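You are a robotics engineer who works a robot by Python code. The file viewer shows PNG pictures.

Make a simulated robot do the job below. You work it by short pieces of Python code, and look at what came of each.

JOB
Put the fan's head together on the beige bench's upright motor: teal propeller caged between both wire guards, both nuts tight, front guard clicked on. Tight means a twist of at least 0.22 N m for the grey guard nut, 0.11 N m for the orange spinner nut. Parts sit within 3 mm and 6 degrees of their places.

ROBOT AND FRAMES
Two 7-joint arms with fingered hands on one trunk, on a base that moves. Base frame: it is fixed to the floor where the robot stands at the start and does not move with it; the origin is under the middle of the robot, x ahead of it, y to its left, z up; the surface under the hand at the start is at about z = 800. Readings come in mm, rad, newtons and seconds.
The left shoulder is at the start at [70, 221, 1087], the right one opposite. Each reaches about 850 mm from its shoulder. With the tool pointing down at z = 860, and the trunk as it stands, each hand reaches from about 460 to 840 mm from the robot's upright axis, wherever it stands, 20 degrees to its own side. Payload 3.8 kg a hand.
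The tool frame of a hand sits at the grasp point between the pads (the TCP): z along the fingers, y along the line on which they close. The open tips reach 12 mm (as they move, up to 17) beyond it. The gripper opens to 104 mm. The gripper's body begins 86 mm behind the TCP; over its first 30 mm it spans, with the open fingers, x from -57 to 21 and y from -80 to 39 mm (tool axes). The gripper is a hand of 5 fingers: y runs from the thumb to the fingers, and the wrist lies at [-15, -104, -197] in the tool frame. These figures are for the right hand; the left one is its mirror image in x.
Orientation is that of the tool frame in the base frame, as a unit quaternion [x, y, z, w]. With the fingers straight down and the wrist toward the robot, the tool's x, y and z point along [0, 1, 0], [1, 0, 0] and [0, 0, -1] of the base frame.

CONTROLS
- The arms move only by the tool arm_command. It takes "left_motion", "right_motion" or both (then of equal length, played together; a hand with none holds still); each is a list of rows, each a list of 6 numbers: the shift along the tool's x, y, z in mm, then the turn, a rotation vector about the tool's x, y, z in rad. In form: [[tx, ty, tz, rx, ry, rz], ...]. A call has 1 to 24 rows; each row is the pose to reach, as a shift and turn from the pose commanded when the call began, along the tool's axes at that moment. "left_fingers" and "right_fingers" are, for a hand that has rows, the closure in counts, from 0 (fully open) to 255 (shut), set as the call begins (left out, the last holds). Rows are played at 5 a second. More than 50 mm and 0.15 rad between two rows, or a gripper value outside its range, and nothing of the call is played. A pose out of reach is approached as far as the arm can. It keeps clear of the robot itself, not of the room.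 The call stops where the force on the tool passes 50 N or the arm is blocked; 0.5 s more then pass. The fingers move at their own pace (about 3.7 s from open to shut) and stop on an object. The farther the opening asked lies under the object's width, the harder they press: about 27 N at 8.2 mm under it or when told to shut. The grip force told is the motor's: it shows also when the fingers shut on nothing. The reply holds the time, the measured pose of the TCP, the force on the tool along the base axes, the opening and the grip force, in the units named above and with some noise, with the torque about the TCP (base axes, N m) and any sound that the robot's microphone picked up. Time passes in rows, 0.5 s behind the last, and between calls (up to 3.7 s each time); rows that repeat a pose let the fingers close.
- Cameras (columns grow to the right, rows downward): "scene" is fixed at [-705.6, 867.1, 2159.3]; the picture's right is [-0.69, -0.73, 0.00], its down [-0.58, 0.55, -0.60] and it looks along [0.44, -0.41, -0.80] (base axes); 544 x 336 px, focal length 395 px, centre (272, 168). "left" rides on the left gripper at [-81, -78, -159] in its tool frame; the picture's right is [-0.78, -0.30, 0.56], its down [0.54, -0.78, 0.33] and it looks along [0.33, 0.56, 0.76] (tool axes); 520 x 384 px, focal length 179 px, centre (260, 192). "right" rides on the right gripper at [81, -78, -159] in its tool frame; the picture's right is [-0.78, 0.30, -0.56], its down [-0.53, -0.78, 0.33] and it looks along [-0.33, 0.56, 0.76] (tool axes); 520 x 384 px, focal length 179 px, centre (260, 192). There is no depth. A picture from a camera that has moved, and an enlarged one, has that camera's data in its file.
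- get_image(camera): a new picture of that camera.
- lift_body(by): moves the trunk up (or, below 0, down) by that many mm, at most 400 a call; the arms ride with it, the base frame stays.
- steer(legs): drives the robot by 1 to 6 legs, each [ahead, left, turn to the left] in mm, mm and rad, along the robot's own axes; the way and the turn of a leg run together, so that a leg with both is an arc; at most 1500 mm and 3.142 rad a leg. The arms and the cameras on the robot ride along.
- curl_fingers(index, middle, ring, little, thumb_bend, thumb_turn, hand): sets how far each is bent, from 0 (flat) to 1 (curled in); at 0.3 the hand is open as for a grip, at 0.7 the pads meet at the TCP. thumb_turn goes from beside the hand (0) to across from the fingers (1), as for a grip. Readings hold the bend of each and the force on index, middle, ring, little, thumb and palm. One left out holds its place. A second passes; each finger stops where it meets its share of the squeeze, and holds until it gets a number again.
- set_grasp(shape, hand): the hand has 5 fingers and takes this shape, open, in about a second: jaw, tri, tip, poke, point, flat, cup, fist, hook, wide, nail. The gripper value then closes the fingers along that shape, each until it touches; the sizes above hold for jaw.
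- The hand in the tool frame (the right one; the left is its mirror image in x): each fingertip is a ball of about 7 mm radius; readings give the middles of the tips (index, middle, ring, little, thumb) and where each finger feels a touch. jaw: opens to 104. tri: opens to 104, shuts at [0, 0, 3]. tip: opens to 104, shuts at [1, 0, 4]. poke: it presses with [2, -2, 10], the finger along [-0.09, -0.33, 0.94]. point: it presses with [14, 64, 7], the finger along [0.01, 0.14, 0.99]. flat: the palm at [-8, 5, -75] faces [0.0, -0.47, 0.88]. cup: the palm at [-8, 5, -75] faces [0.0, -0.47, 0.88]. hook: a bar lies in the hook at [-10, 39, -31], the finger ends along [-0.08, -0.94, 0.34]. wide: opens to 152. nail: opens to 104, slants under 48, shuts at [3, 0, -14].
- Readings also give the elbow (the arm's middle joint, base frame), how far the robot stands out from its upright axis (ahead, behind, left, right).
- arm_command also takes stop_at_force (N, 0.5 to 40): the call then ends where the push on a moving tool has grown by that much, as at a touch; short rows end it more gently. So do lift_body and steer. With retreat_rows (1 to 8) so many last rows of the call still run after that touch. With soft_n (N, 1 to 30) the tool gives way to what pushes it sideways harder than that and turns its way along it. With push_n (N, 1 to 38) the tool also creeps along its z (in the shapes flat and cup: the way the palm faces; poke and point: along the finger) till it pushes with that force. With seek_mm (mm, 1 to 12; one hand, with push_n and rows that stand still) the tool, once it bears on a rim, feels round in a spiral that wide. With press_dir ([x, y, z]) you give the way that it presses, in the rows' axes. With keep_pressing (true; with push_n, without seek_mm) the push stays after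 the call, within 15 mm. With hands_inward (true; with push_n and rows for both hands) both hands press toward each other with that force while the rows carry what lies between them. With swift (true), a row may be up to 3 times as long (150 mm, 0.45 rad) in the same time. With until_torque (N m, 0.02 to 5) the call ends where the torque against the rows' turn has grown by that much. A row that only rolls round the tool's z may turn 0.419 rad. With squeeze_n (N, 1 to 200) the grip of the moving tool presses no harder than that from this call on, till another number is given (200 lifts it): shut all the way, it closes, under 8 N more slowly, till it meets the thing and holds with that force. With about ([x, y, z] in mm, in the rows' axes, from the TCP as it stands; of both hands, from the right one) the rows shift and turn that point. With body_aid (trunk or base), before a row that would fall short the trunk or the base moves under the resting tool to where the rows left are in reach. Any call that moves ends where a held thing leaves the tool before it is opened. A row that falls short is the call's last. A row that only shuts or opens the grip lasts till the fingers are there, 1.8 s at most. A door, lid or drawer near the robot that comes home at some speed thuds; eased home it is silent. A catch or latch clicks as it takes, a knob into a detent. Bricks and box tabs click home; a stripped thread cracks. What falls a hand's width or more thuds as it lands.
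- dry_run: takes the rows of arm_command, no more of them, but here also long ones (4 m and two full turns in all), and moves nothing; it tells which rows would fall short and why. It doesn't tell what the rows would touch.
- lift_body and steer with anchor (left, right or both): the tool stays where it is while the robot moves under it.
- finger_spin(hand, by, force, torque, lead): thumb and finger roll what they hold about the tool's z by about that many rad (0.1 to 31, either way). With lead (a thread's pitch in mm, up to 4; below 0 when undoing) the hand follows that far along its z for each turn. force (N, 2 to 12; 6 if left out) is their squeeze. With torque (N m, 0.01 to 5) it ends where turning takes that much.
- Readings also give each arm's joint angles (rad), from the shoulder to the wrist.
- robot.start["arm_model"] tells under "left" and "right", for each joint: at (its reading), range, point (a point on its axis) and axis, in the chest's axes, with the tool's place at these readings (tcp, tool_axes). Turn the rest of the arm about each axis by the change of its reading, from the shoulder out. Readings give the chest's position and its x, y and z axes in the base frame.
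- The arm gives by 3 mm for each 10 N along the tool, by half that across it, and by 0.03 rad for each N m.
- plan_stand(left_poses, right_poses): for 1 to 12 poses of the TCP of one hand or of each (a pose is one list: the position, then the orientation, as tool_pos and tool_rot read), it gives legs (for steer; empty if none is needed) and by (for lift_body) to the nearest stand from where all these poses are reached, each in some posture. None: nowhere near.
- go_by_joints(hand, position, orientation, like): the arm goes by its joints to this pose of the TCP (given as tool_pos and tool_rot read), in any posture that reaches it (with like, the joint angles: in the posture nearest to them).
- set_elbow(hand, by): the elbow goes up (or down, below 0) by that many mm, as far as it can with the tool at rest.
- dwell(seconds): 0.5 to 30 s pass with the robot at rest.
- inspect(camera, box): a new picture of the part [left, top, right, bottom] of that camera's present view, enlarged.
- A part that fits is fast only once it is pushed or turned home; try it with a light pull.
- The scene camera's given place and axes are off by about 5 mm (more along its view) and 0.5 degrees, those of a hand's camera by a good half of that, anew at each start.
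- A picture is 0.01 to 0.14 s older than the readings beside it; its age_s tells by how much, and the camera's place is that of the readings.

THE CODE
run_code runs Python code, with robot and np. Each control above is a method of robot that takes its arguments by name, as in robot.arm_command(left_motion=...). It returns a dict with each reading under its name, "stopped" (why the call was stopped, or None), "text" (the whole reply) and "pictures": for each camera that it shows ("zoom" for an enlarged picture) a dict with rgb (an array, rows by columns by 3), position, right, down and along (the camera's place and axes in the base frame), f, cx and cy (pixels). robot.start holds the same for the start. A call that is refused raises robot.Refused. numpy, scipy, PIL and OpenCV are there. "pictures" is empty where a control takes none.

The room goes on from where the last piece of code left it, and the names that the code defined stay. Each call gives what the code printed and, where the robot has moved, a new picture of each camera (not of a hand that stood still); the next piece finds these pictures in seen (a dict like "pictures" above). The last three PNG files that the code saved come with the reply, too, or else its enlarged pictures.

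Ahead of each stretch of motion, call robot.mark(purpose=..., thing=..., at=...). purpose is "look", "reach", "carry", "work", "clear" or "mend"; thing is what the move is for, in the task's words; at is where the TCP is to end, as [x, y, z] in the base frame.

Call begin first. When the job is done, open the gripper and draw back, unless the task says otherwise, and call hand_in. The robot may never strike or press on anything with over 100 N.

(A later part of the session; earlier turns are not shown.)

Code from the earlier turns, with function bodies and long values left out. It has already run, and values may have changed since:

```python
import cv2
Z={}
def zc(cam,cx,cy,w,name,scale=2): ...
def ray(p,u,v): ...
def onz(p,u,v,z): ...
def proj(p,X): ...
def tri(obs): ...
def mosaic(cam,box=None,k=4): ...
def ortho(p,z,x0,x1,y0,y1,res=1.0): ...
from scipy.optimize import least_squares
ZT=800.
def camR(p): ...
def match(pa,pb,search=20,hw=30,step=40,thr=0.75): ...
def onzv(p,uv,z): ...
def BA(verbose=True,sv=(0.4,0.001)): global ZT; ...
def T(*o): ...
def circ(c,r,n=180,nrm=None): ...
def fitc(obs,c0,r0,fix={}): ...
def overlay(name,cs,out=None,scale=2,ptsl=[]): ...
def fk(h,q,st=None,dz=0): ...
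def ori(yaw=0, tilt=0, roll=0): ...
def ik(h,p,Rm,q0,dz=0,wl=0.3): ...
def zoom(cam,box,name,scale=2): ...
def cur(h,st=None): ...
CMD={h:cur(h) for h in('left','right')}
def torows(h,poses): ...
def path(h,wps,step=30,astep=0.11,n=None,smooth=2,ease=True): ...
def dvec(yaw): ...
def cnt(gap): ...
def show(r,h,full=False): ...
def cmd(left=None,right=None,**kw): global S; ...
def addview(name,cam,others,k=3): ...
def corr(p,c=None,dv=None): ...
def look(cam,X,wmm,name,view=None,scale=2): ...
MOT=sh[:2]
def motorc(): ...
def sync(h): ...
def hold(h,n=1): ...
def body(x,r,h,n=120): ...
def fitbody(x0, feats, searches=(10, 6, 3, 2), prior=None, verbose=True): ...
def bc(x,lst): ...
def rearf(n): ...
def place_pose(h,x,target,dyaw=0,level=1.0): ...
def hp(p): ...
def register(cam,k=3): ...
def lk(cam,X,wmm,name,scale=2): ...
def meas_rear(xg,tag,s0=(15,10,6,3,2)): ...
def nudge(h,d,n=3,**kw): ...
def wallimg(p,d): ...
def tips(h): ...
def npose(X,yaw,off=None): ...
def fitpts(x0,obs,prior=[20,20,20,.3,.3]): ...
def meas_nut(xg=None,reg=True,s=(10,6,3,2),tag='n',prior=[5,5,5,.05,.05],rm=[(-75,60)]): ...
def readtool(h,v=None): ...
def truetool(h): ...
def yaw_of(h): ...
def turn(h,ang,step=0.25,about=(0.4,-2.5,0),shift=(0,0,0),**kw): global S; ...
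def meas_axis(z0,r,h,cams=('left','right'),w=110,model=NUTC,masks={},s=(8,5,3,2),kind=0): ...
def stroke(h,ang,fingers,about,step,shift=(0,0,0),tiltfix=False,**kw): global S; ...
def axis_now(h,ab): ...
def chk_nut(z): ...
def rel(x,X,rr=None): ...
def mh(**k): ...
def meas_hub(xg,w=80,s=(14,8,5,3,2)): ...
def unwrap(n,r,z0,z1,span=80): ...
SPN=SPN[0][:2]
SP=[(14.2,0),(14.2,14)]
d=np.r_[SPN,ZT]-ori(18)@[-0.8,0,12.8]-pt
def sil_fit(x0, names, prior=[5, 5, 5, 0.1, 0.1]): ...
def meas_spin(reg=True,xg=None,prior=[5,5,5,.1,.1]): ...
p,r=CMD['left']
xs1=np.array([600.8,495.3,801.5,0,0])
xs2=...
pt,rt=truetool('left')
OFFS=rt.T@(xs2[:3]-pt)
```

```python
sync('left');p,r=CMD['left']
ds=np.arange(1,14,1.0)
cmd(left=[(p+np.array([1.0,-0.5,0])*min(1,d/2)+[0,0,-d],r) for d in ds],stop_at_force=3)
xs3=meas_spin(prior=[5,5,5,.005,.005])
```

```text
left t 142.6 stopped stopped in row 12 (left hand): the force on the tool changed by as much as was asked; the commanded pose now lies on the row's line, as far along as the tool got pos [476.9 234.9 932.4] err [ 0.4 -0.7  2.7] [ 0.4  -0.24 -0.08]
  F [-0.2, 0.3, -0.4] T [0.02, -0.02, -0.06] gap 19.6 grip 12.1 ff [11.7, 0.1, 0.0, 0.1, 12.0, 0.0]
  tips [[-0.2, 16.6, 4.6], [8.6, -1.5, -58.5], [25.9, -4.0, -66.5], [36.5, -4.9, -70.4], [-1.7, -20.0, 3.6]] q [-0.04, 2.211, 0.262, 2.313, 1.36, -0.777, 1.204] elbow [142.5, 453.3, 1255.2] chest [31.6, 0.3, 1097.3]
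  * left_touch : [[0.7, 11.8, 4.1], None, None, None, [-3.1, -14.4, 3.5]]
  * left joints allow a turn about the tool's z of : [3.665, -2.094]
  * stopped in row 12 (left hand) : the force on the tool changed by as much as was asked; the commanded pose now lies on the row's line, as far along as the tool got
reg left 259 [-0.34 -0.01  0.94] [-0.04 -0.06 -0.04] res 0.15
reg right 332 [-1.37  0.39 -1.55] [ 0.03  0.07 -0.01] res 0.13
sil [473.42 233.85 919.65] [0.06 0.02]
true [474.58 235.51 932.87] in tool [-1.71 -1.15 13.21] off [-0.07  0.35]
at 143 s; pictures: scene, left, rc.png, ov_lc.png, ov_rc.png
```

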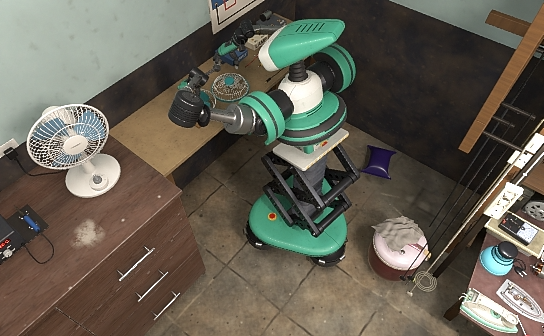

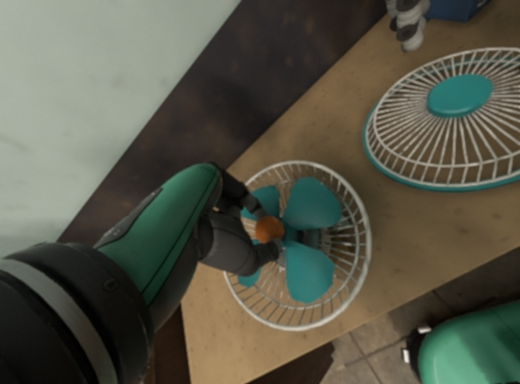

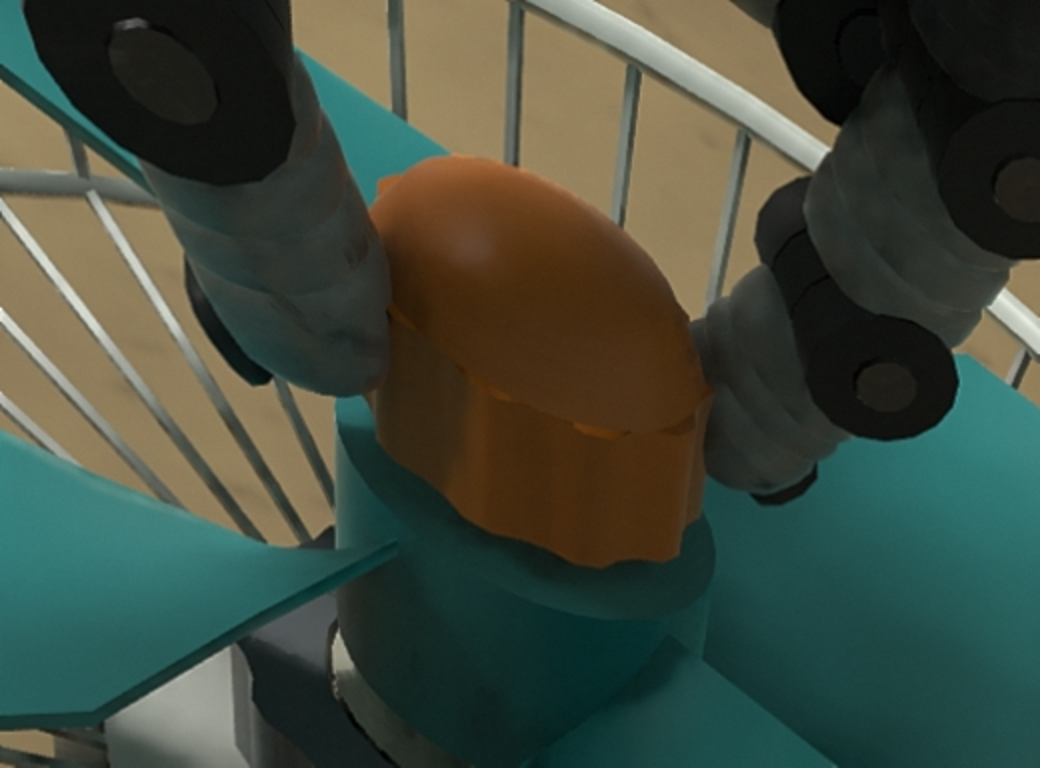

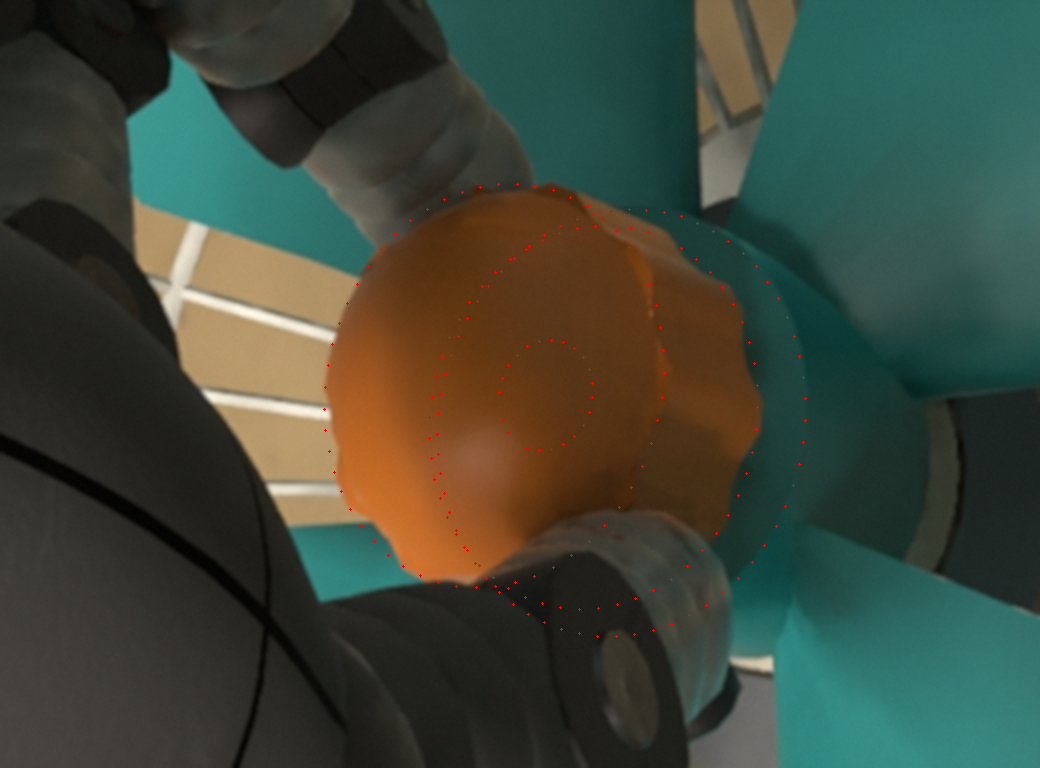

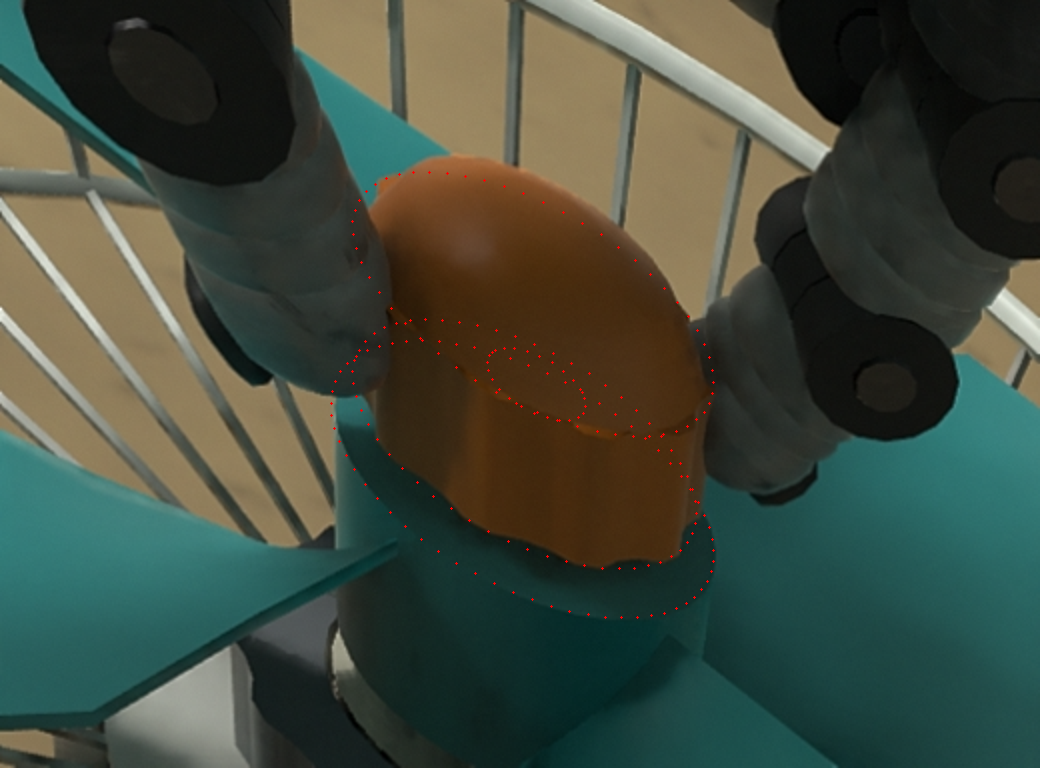

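```python
def spin_z(z,reg=True):
    if reg: register('left');register('right')
    xg=np.r_[MOT,z,0,0]
    lk('left',np.r_[MOT,926],75,'lc');lk('right',np.r_[MOT,923],100,'rc')
    x=sil_fit(xg,['lc','rc'],[.02,.02,10,.0005,.0005])
    for n in('lc','rc'): overlay(n,bc(x,SP)+[np.r_[MOT,916.2,16]])
    pt,rt=truetool('left');print('true',pt,'in tool',rt.T@(x[:3]-pt));return x
spin_z(919.7,False)
robot.mark(purpose='work',thing='orange spinner nut',at=[float(MOT[0]),float(MOT[1]),929.])
S=robot.finger_spin(hand='left',by=3.14,force=6,torque=0.1,lead=1.25);sync('left');show(S,'left')
x=spin_z(919.2)
```

```text
sil [473.48 233.51 919.96] [-0.  0.]
true [474.58 235.51 932.87] in tool [-2.05 -1.09 12.9 ]
left t 155.4 stopped None pos [476.8 234.7 932.5] err [0. 0. 0.] [0. 0. 0.]
  F [0.4, -0.9, 0.4] T [-0.03, 0.0, -0.01] gap 31.8 grip 0.0 ff [0.0, 0.0, 0.0, 0.0, 0.0, 0.1]
  tips [[-0.8, 22.3, 4.6], [7.7, -2.6, -51.9], [25.3, -5.1, -59.0], [36.9, -7.0, -65.4], [0.0, -24.8, 2.8]] q [-0.04, 2.211, 0.262, 2.313, 1.36, -0.777, 1.204] elbow [142.5, 453.3, 1255.2] chest [31.6, 0.3, 1097.3]
  * fingers rolled : 3.107
  * strokes : 6
reg left 280 [-0.25 -0.08  0.92] [-0.03 -0.06 -0.04] res 0.14
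reg right 316 [-1.35  0.47 -1.48] [ 0.03  0.08 -0.02] res 0.14
sil [473.49 233.5  919.28] [-0.  0.]
true [474.57 235.29 932.97] in tool [-1.84 -1.08 13.68]
at 155 s; pictures: scene, left, rc.png, ov_lc.png, ov_rc.png
```

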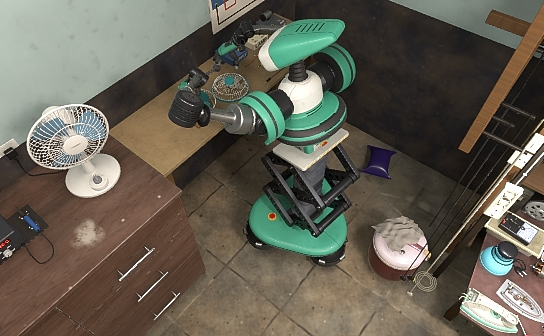

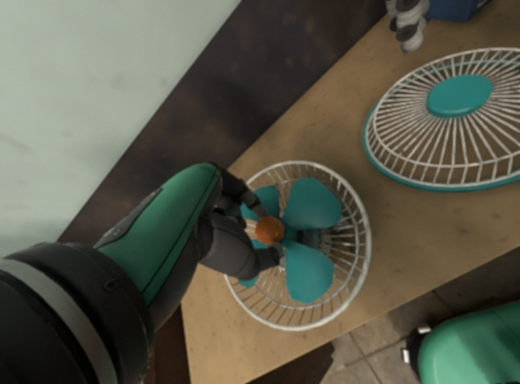

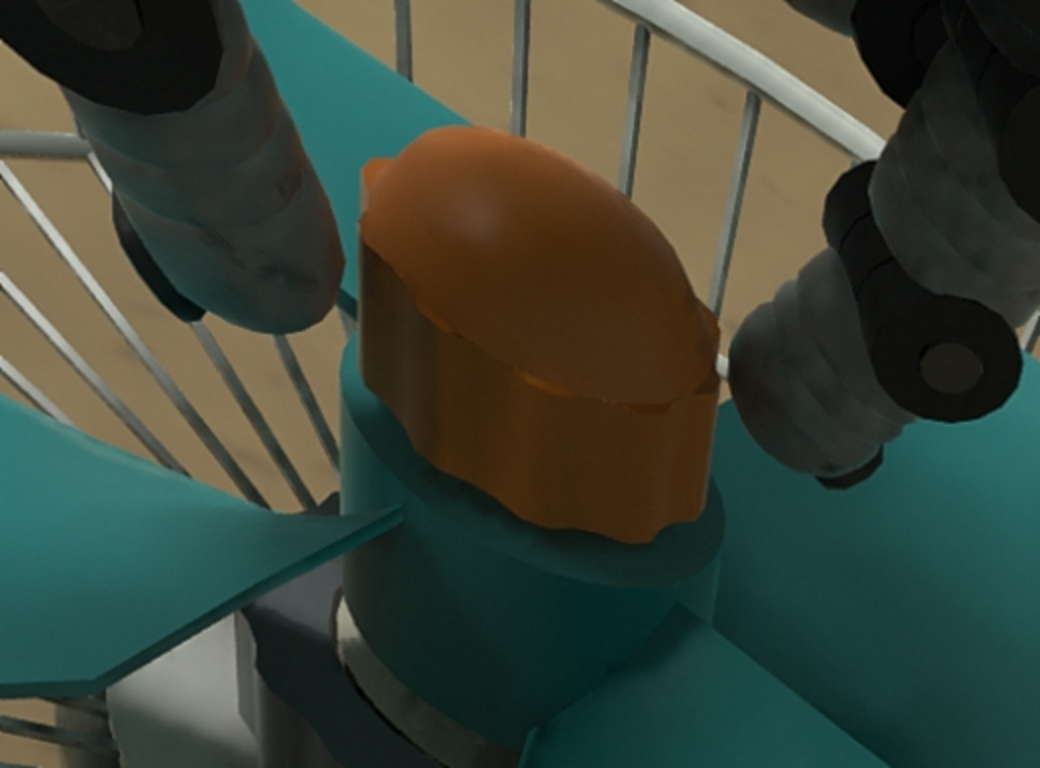

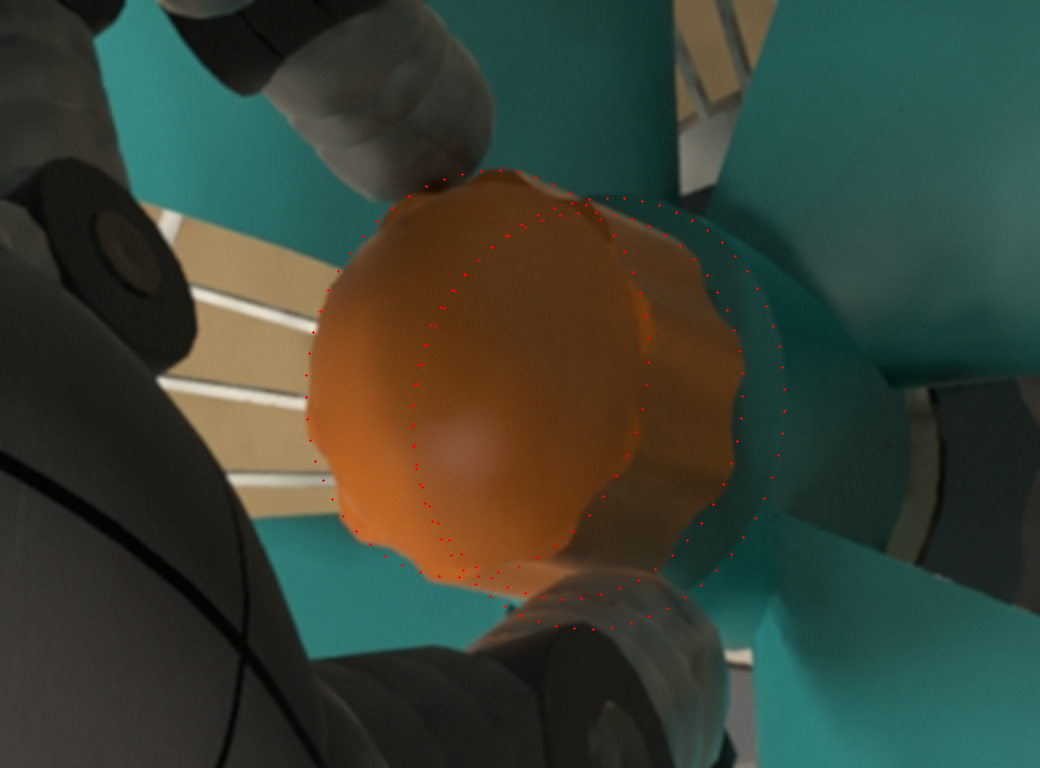

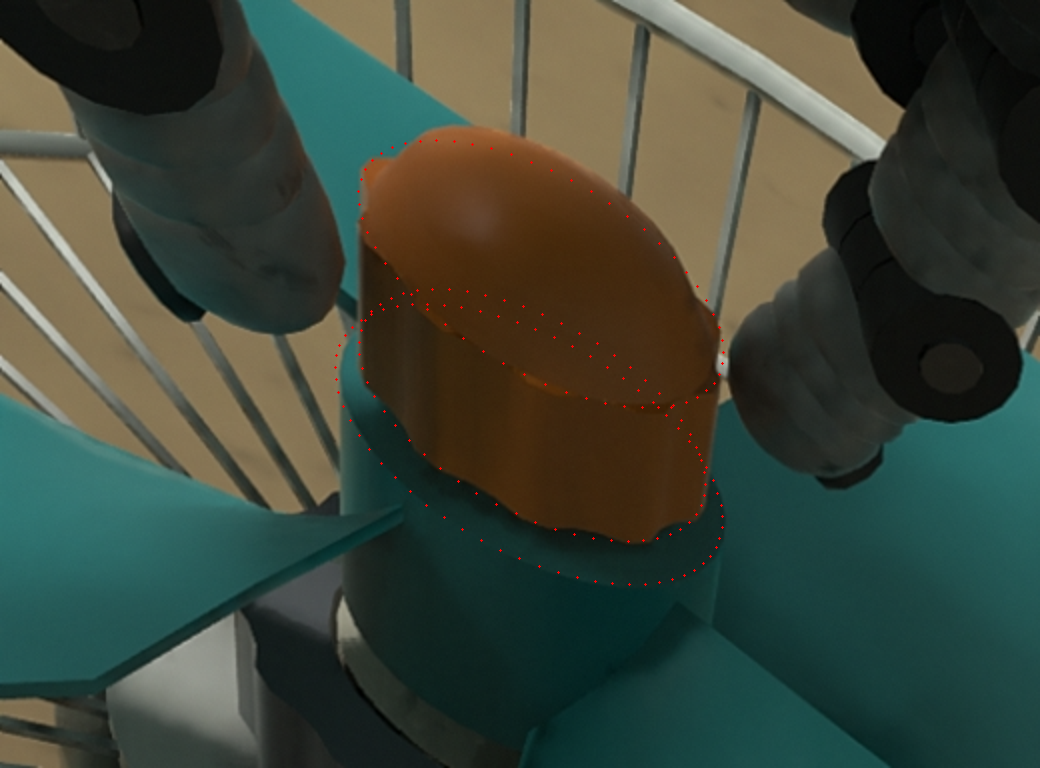

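```python
S=robot.finger_spin(hand='left',by=17,force=7,torque=0.09,lead=1.25);sync('left');show(S,'left');print(S['text'][-400:])
x=spin_z(916.5)
```

```text
left t 191.7 stopped the twist at the wrist rose to the torque asked for pos [476.3 235.  929.1] err [0. 0. 0.] [0. 0. 0.]
  F [-0.9, -0.4, -0.7] T [-0.01, 0.0, 0.05] gap 27.9 grip 0.0 ff [0.0, 0.0, 0.0, 0.0, 0.0, 0.1]
  tips [[-9.6, 20.7, 3.6], [9.2, -3.5, -51.3], [24.7, -6.9, -59.2], [35.9, -6.0, -65.0], [7.6, -22.4, 3.4]] q [-0.047, 2.211, 0.26, 2.314, 1.347, -0.773, 1.213] elbow [142.8, 450.1, 1255.2] chest [31.6, 0.3, 1097.3]
  * left_mean force : [-0.61, 0.56, 0.14]
  * right_mean force : [0.05, 0.05, 0.22]
  * fingers rolled : 12.113
  * strokes : 17
 -1.911, 1.258, -2.73]
right_elbow: [323.7, -369.1, 1049.3]
trunk travel left (down, up): [-172.0, 284.0]
robot x, y, heading: [1.0, 1.5, -0.0]
stands out: [601.0, 332.0, 531.0, 440.0]
chest position: [31.6, 0.3, 1097.3]
chest axes: [[0.9777, 0.0, -0.2102], [0.0, 1.0, -0.0001], [0.2102, 0.0001, 0.9777]]
fingers rolled: 12.113
strokes: 17
stopped: the twist at the wrist rose to the torque asked for
reg left 298 [ 0.08 -0.88  0.52] [-0.11  0.05 -0.02] res 0.14
reg right 336 [-1.36  0.27 -1.38] [ 0.04  0.08 -0.01] res 0.13
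sil [473.49 233.51 916.33] [0. 0.]
true [474.67 235.68 930.65] in tool [-2.23 -1.17 14.31]
at 192 s; pictures: scene, left, rc.png, ov_lc.png, ov_rc.png
```

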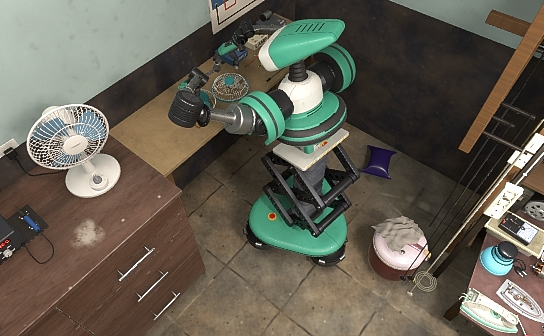

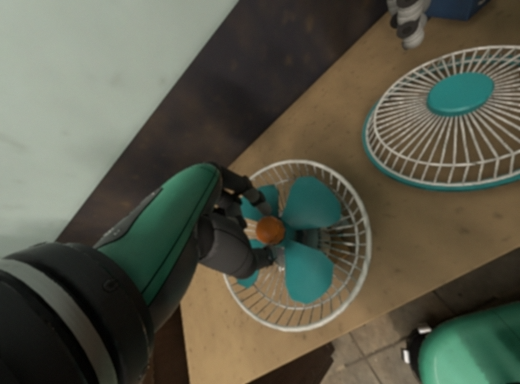

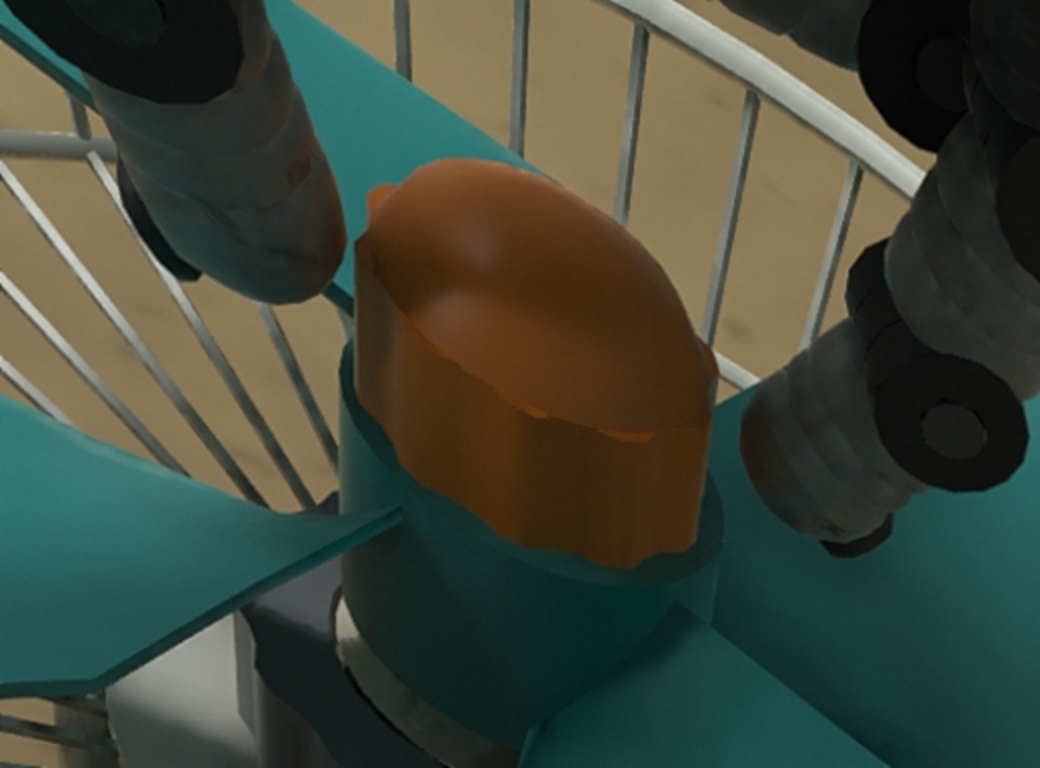

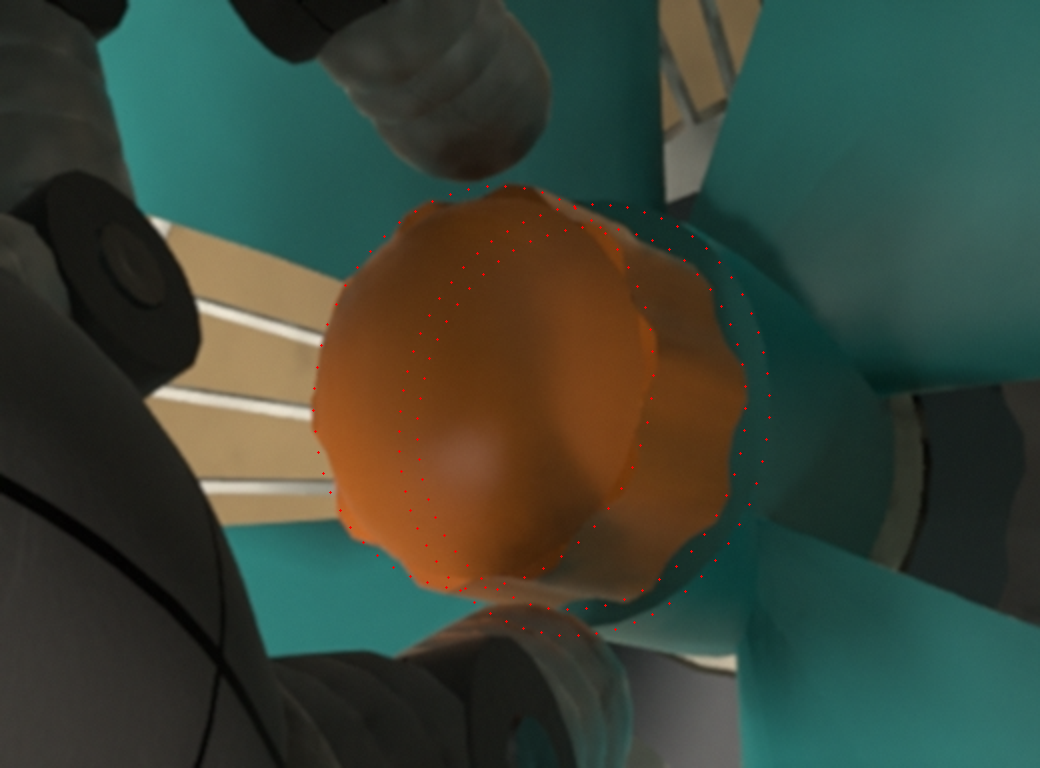

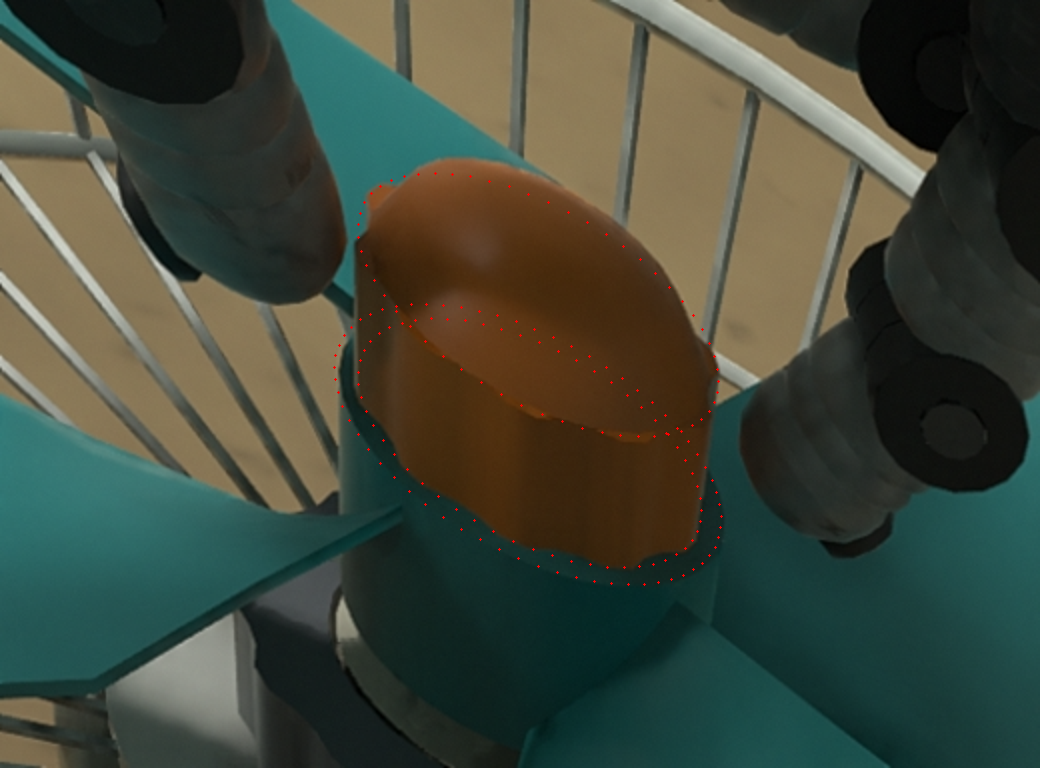

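```python
sync('left')
cmd(left=hold('left'),left_fingers=cnt(36))
sync('left')
cmd(left=hold('left'),left_fingers=255,squeeze_n=22)
lk('right',np.r_[MOT,923],100,'t0')
turn('left',0.9,step=0.04,about=(-1.5,-1.2,0),until_torque=0.16)
lk('right',np.r_[MOT,923],100,'t1')
```

```text
left t 192.4 stopped None pos [476.2 234.8 929.1] err [-0.1 -0.2  0. ] [0. 0. 0.]
  F [0.6, 0.1, 0.4] T [-0.03, 0.0, 0.02] gap 33.9 grip 0.0 ff [0.1, 0.0, 0.0, 0.0, 0.0, 0.1]
  tips [[-0.1, 24.6, 3.7], [9.2, -4.2, -46.7], [25.1, -7.1, -56.5], [36.4, -9.0, -62.2], [-0.6, -24.8, 2.6]] q [-0.047, 2.211, 0.26, 2.314, 1.347, -0.773, 1.211] elbow [142.8, 450.1, 1255.2] chest [31.6, 0.2, 1097.3]
  * left_mean force : [0.0, 0.26, 0.06]
  * right_mean force : [-0.04, -0.19, -0.03]
  * left joints allow a turn about the tool's z of : [3.665, -2.094]
left t 193.9 stopped None pos [475.6 236.1 929.7] err [-0.6  1.3  0.6] [-0.   -0.16  0.08]
  F [-1.2, 1.0, 0.1] T [0.0, -0.08, 0.09] gap 20.0 grip 21.8 ff [18.7, 0.0, 0.0, 0.1, 20.4, 0.0]
  tips [[-2.6, 15.9, 3.9], [8.6, -2.6, -53.0], [24.8, -7.6, -61.5], [36.3, -8.4, -67.1], [-1.1, -18.1, 2.7]] q [-0.045, 2.21, 0.258, 2.314, 1.344, -0.775, 1.216] elbow [142.6, 451.0, 1252.9] chest [31.4, 0.8, 1097.3]
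  * left_mean force : [-0.29, 0.32, -0.01]
  * left_touch : [[-2.5, 11.8, 3.3], None, None, None, [-1.4, -13.4, 2.4]]
  * right_mean force : [0.05, -0.07, 0.16]
  * left joints allow a turn about the tool's z of : [3.665, -2.094]
left t 197.7 stopped stopped in row 13 (left hand): the torque grew by the amount asked; the commanded pose is now the measured one pos [477.4 236.  929.4] err [0. 0. 0.] [0. 0. 0.]
  F [-0.2, 2.3, 0.9] T [0.02, -0.03, 0.28] gap 18.3 grip 21.6 ff [22.8, 0.0, 0.1, 0.1, 23.0, 0.0]
  tips [[0.9, 15.9, 3.4], [8.5, -2.8, -57.7], [24.9, -5.5, -65.7], [37.5, -5.7, -69.9], [-3.8, -18.3, 3.1]] q [-0.028, 2.03, 0.227, 2.227, 1.644, -0.668, 0.433] elbow [131.9, 479.9, 1212.2] chest [31.7, 0.5, 1097.3]
  * left_touch : [[-0.9, 13.0, 4.1], None, None, None, [-3.9, -13.8, 1.6]]
  * left joints allow a turn about the tool's z of : [3.316, -2.443]
  * stopped in row 13 (left hand) : the torque grew by the amount asked; the commanded pose is now the measured one
  yaw -25.2 axis at [475.68 235.15 929.4 ] tool z [ 0.  0. -1.]
at 198 s; pictures: scene, left, t0.png, t1.png
```

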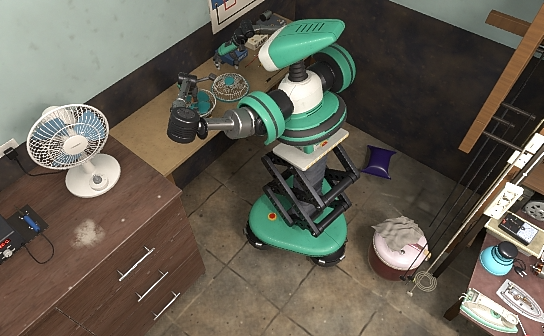

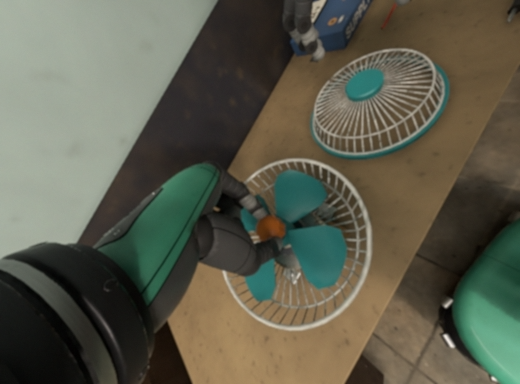

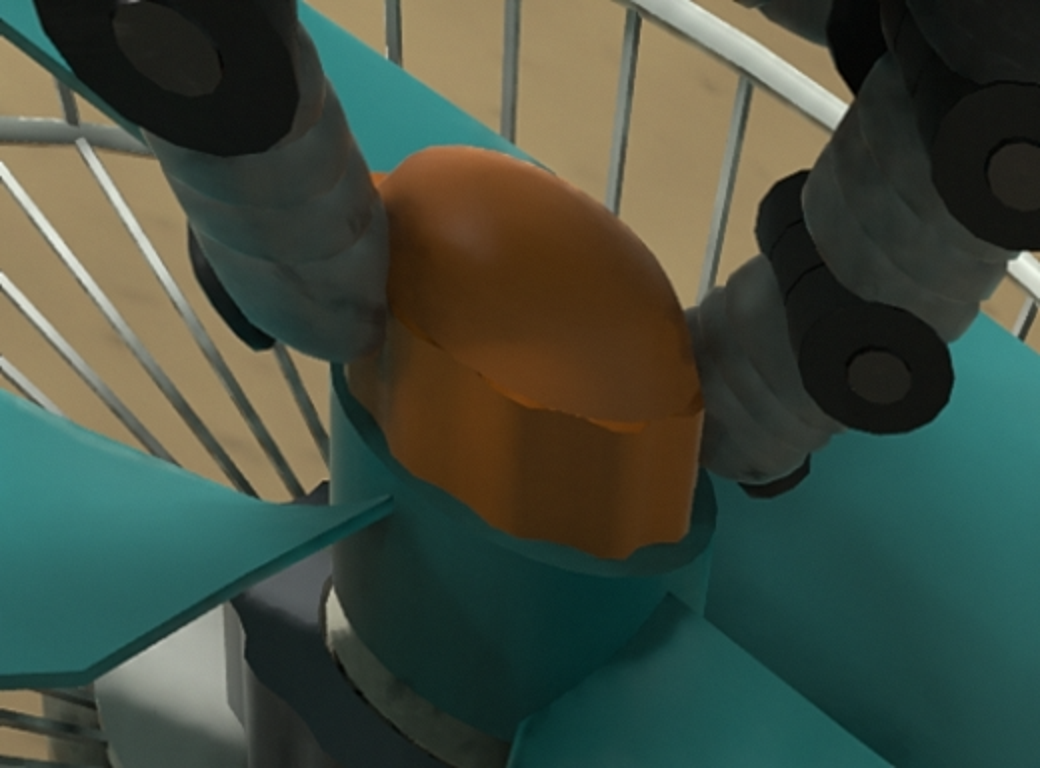

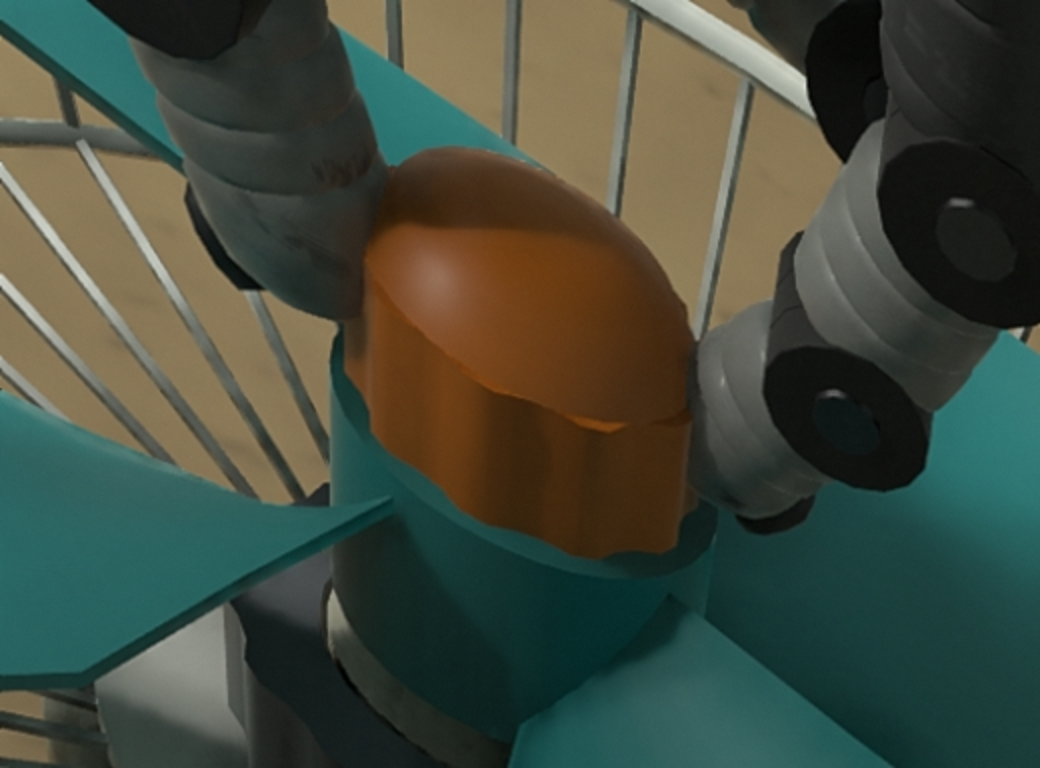

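```python
sync('left');p,r=CMD['left']
robot.mark(purpose='clear',thing='orange spinner nut',at=[430.,420.,1000.])
cmd(left=hold('left')+path('left',[(p+[0,0,42],r),(np.array([455,310,995.]),r),(np.array([430,420,1000.]),r)],step=22,smooth=1),left_fingers=cnt(50))
FRONT=[(22.5,58),(24,47),(78,35.3),(90,9.2),(95.5,9.5),(95.5,0)]
def frontf(n): return [(n,78,35.3,'ridge'),(n,90,9.2,'ridge')]
register('right');register('left')
xg=np.array([529.6,-4.9,ZT,0,0])
lk('right',xg[:3]+[0,0,25],330,'rr');lk('left',xg[:3]+[0,0,25],400,'lr')
xf=fitbody(xg,frontf('rr')+frontf('lr')[:1]+frontf('s_front')[:1],searches=(5,3,2),prior=[5,5,.2,.002,.002])
overlay('rr',bc(xf,FRONT));print(truetool('right')[0],cur('right')[0])
lk('right',np.r_[MOT,900],330,'asm_r');lk('left',np.r_[MOT,900],330,'asm_l')
```

```text
left t 201.9 stopped None pos [ 432.4  419.4 1000.1] err [ 2.4 -0.6  0.1] [ 0.04  0.16 -0.57]
  F [-0.4, 0.3, 0.3] T [0.02, 0.0, 0.0] gap 50.7 grip 0.1 ff [0.0, 0.0, 0.0, 0.0, 0.0, 0.0]
  tips [[-0.1, 31.5, 3.7], [8.6, -3.9, -46.3], [24.8, -7.1, -55.2], [35.2, -8.1, -62.8], [-0.4, -33.2, 3.0]] q [0.993, 1.986, -0.654, 1.977, 2.124, -0.998, -0.374] elbow [12.7, 497.7, 1175.4] chest [31.6, 0.4, 1097.1]
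  * left joints allow a turn about the tool's z of : [1.222, -3.316]
reg right 351 [-0.7   1.04 -2.08] [-0.05  0.05  0.  ] res 0.15
reg left 337 [-0.37 -0.57 -0.68] [-0.11 -0.2  -0.01] res 0.18
pose [529.49  -4.89 801.98] tilt deg [0.26 0.03] n/res [(107, 0.22), (99, 0.48), (117, 0.05), (114, 0.02)]
[527.05  -2.48 940.01] [528.7  -2.1 942.2]
at 202 s; pictures: scene, left, ov_rr.png, asm_r.png, asm_l.png
```

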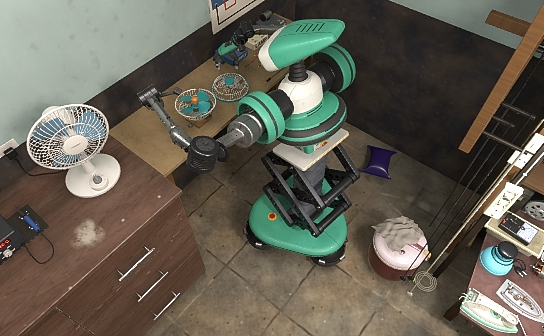

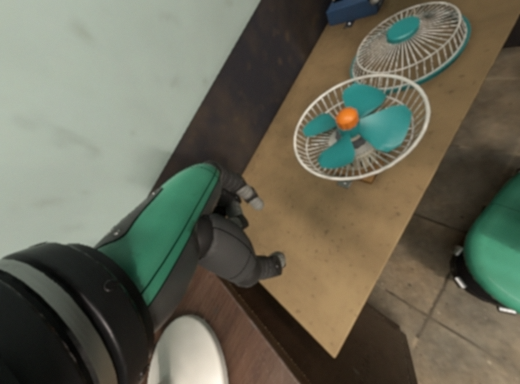

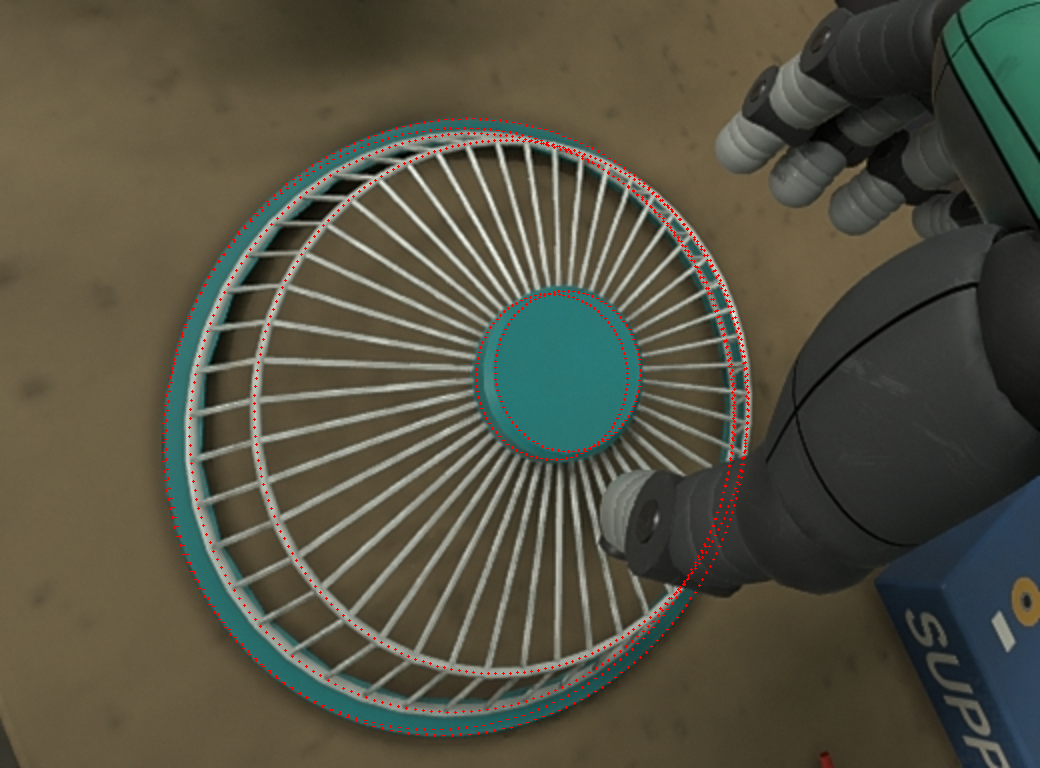

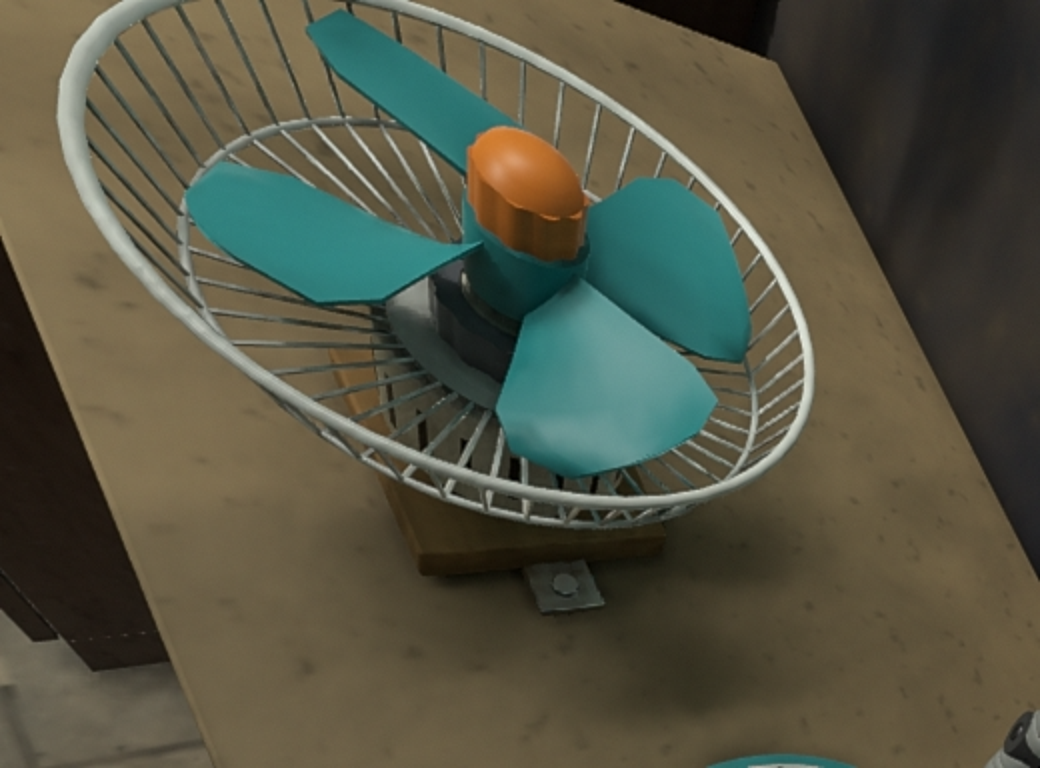

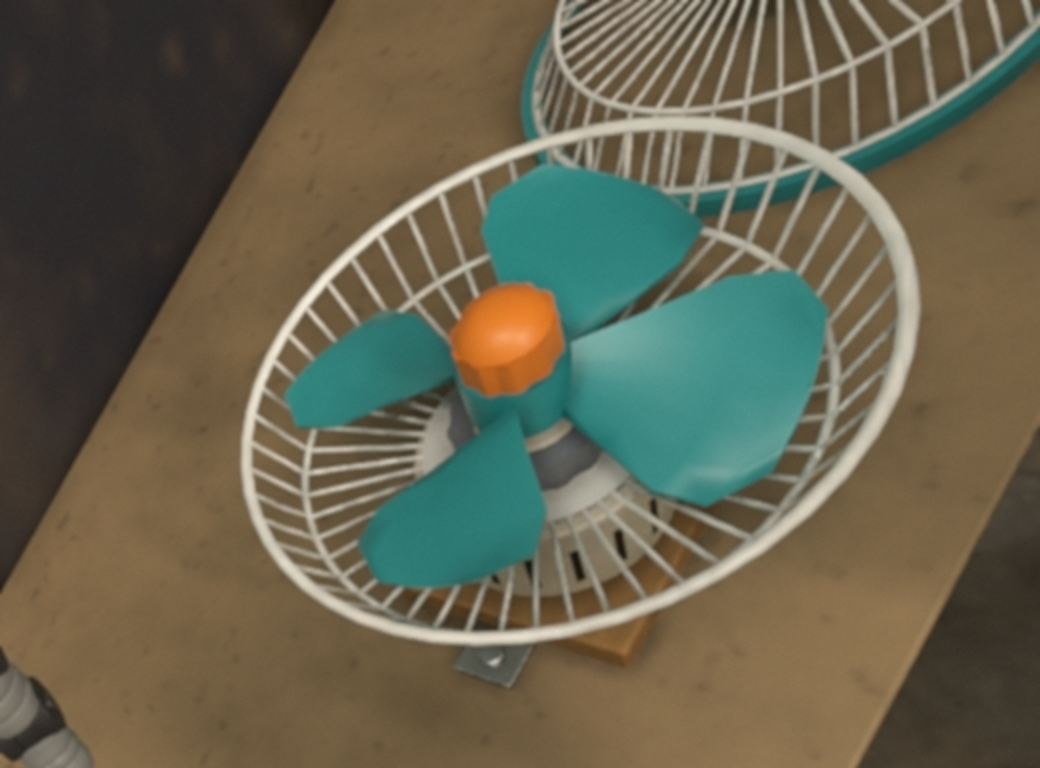

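```python
xr=fitbody(np.r_[MOT,871.3,0,0],[(n,90,36,'ridge') for n in('asm_r','asm_l')],searches=(4,3,2))
FG=xf[:2].copy();tgt=np.r_[FG+2.3*dvec(42),858.3]
robot.mark(purpose='reach',thing='front wire guard',at=[float(v) for v in tgt])
pt,_=truetool('right')
S=robot.set_grasp(shape='tri',hand='right');sync('right');p,r=CMD['right'];goal=p+tgt-pt
cmd(right=path('right',[(goal+[0,0,14],ori(42))],n=7),right_fingers=cnt(62))
register('right');pt,rt=truetool('right');print(pt,tgt);sync('right');p,r=CMD['right']
cmd(right=path('right',[(p+tgt-pt,ori(42))],n=6),stop_at_force=2.5)
sync('right')
cmd(right=hold('right'),right_fingers=255,squeeze_n=20)
def meas_front(xg,s=(10,6,3,2),w=330):
    register('right');register('left')
    lk('right',xg[:3]+[0,0,25],w,'rr');lk('left',xg[:3]+[0,0,20],w+30,'lr')
    x=fitbody(xg,frontf('rr')[:1]+frontf('lr')[:1],searches=s,prior=[5,5,5,.1,.1],verbose=False)
    x=fitbody(x,frontf('rr')+frontf('lr'),searches=(3,2))
    overlay('rr',bc(x,FRONT[:4]));overlay('lr',bc(x,FRONT[:4]))
    pt,rt=truetool('right');print('true',pt,'in tool',rt.T@(x[:3]-pt),'off',x[:2]-xr[:2]);return x
xf1=meas_front(xf)
lk('left',np.r_[FG,858],130,'capgrip')
```

```text
pose [472.98 233.16 872.13] tilt deg [0.42 0.08] n/res [(101, 0.01), (120, 0.23)]
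right t 204.7 stopped None pos [533.5  -4.1 873. ] err [ 0.75 -0.93 -0.89] [ 0.21 -0.09 -0.16]
  F [0.1, 0.6, 0.3] T [-0.02, 0.01, -0.01] gap 60.3 grip 0.0 ff [0.0, 0.0, 0.0, 0.0, 0.0, 0.0]
  tips [[9.1, 38.4, 3.4], [-9.0, 37.9, 4.0], [-24.8, -6.5, -55.5], [-36.9, -8.2, -61.1], [0.6, -39.5, 3.6]] q [1.482, 0.637, -1.281, 1.862, -2.058, 1.154, -2.663] elbow [313.0, -370.2, 1020.7] chest [31.6, 0.3, 1097.1]
  * right joints allow a turn about the tool's z of : [5.934, -0.175]
reg right 258 [-1.    0.7  -0.72] [-0.02 -0.06  0.3 ] res 0.13
[531.41  -3.04 871.87] [531.19  -3.35 858.3 ]
right t 206.4 stopped None pos [533.1  -3.3 860. ] err [-0.18  1.11  0.57] [ 0.21 -0.09 -0.16]
  F [0.8, 1.1, 0.0] T [0.03, -0.01, 0.0] gap 60.3 grip 0.1 ff [0.0, 0.1, 0.0, 0.0, 0.0, 0.0]
  tips [[9.1, 38.4, 3.4], [-9.0, 37.9, 4.0], [-24.8, -6.5, -55.5], [-36.9, -8.2, -61.1], [0.6, -39.5, 3.6]] q [1.459, 0.641, -1.295, 1.861, -2.082, 1.131, -2.662] elbow [312.2, -372.7, 1013.6] chest [31.6, 0.3, 1097.1]
  * right joints allow a turn about the tool's z of : [5.934, -0.175]
right t 208.1 stopped None pos [533.   -3.4 860.4] err [-0.1 -0.1  0.4] [-0.1   0.05 -0.  ]
  F [-0.3, -0.2, 0.1] T [-0.06, 0.07, -0.01] gap 39.5 grip 20.1 ff [9.2, 9.0, 0.0, 0.0, 18.4, 0.0]
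  tips [[8.6, 25.6, 4.3], [-9.8, 25.2, 2.9], [-25.3, -7.5, -59.9], [-36.0, -8.5, -66.4], [0.2, -31.1, 3.0]] q [1.461, 0.641, -1.293, 1.861, -2.08, 1.133, -2.662] elbow [312.2, -372.7, 1013.6] chest [31.5, 0.2, 1097.1]
  * left_mean force : [0.01, 0.16, 0.08]
  * right_mean force : [-0.05, -0.02, 0.27]
  * right_touch : [[6.4, 22.2, 4.3], [-6.9, 21.5, 4.8], None, None, [-0.2, -25.5, 3.5]]
  * right joints allow a turn about the tool's z of : [5.934, -0.175]
reg right 216 [-0.43  0.48 -2.21] [-0.09  0.05  0.  ] res 0.14
reg left 305 [-0.79 -0.71  0.68] [-0.13 -0.02 -0.03] res 0.2
pose [529.12  -4.9  802.09] tilt deg [ 0.25 -0.07] n/res [(92, 0.22), (82, 0.2), (101, 0.05), (91, -0.21)]
true [531.42  -3.94 859.01] in tool [ 0.89 -2.47 56.91] off [  56.14 -238.06]
at 208 s; pictures: scene, right, ov_rr.png, ov_lr.png, capgrip.png
```

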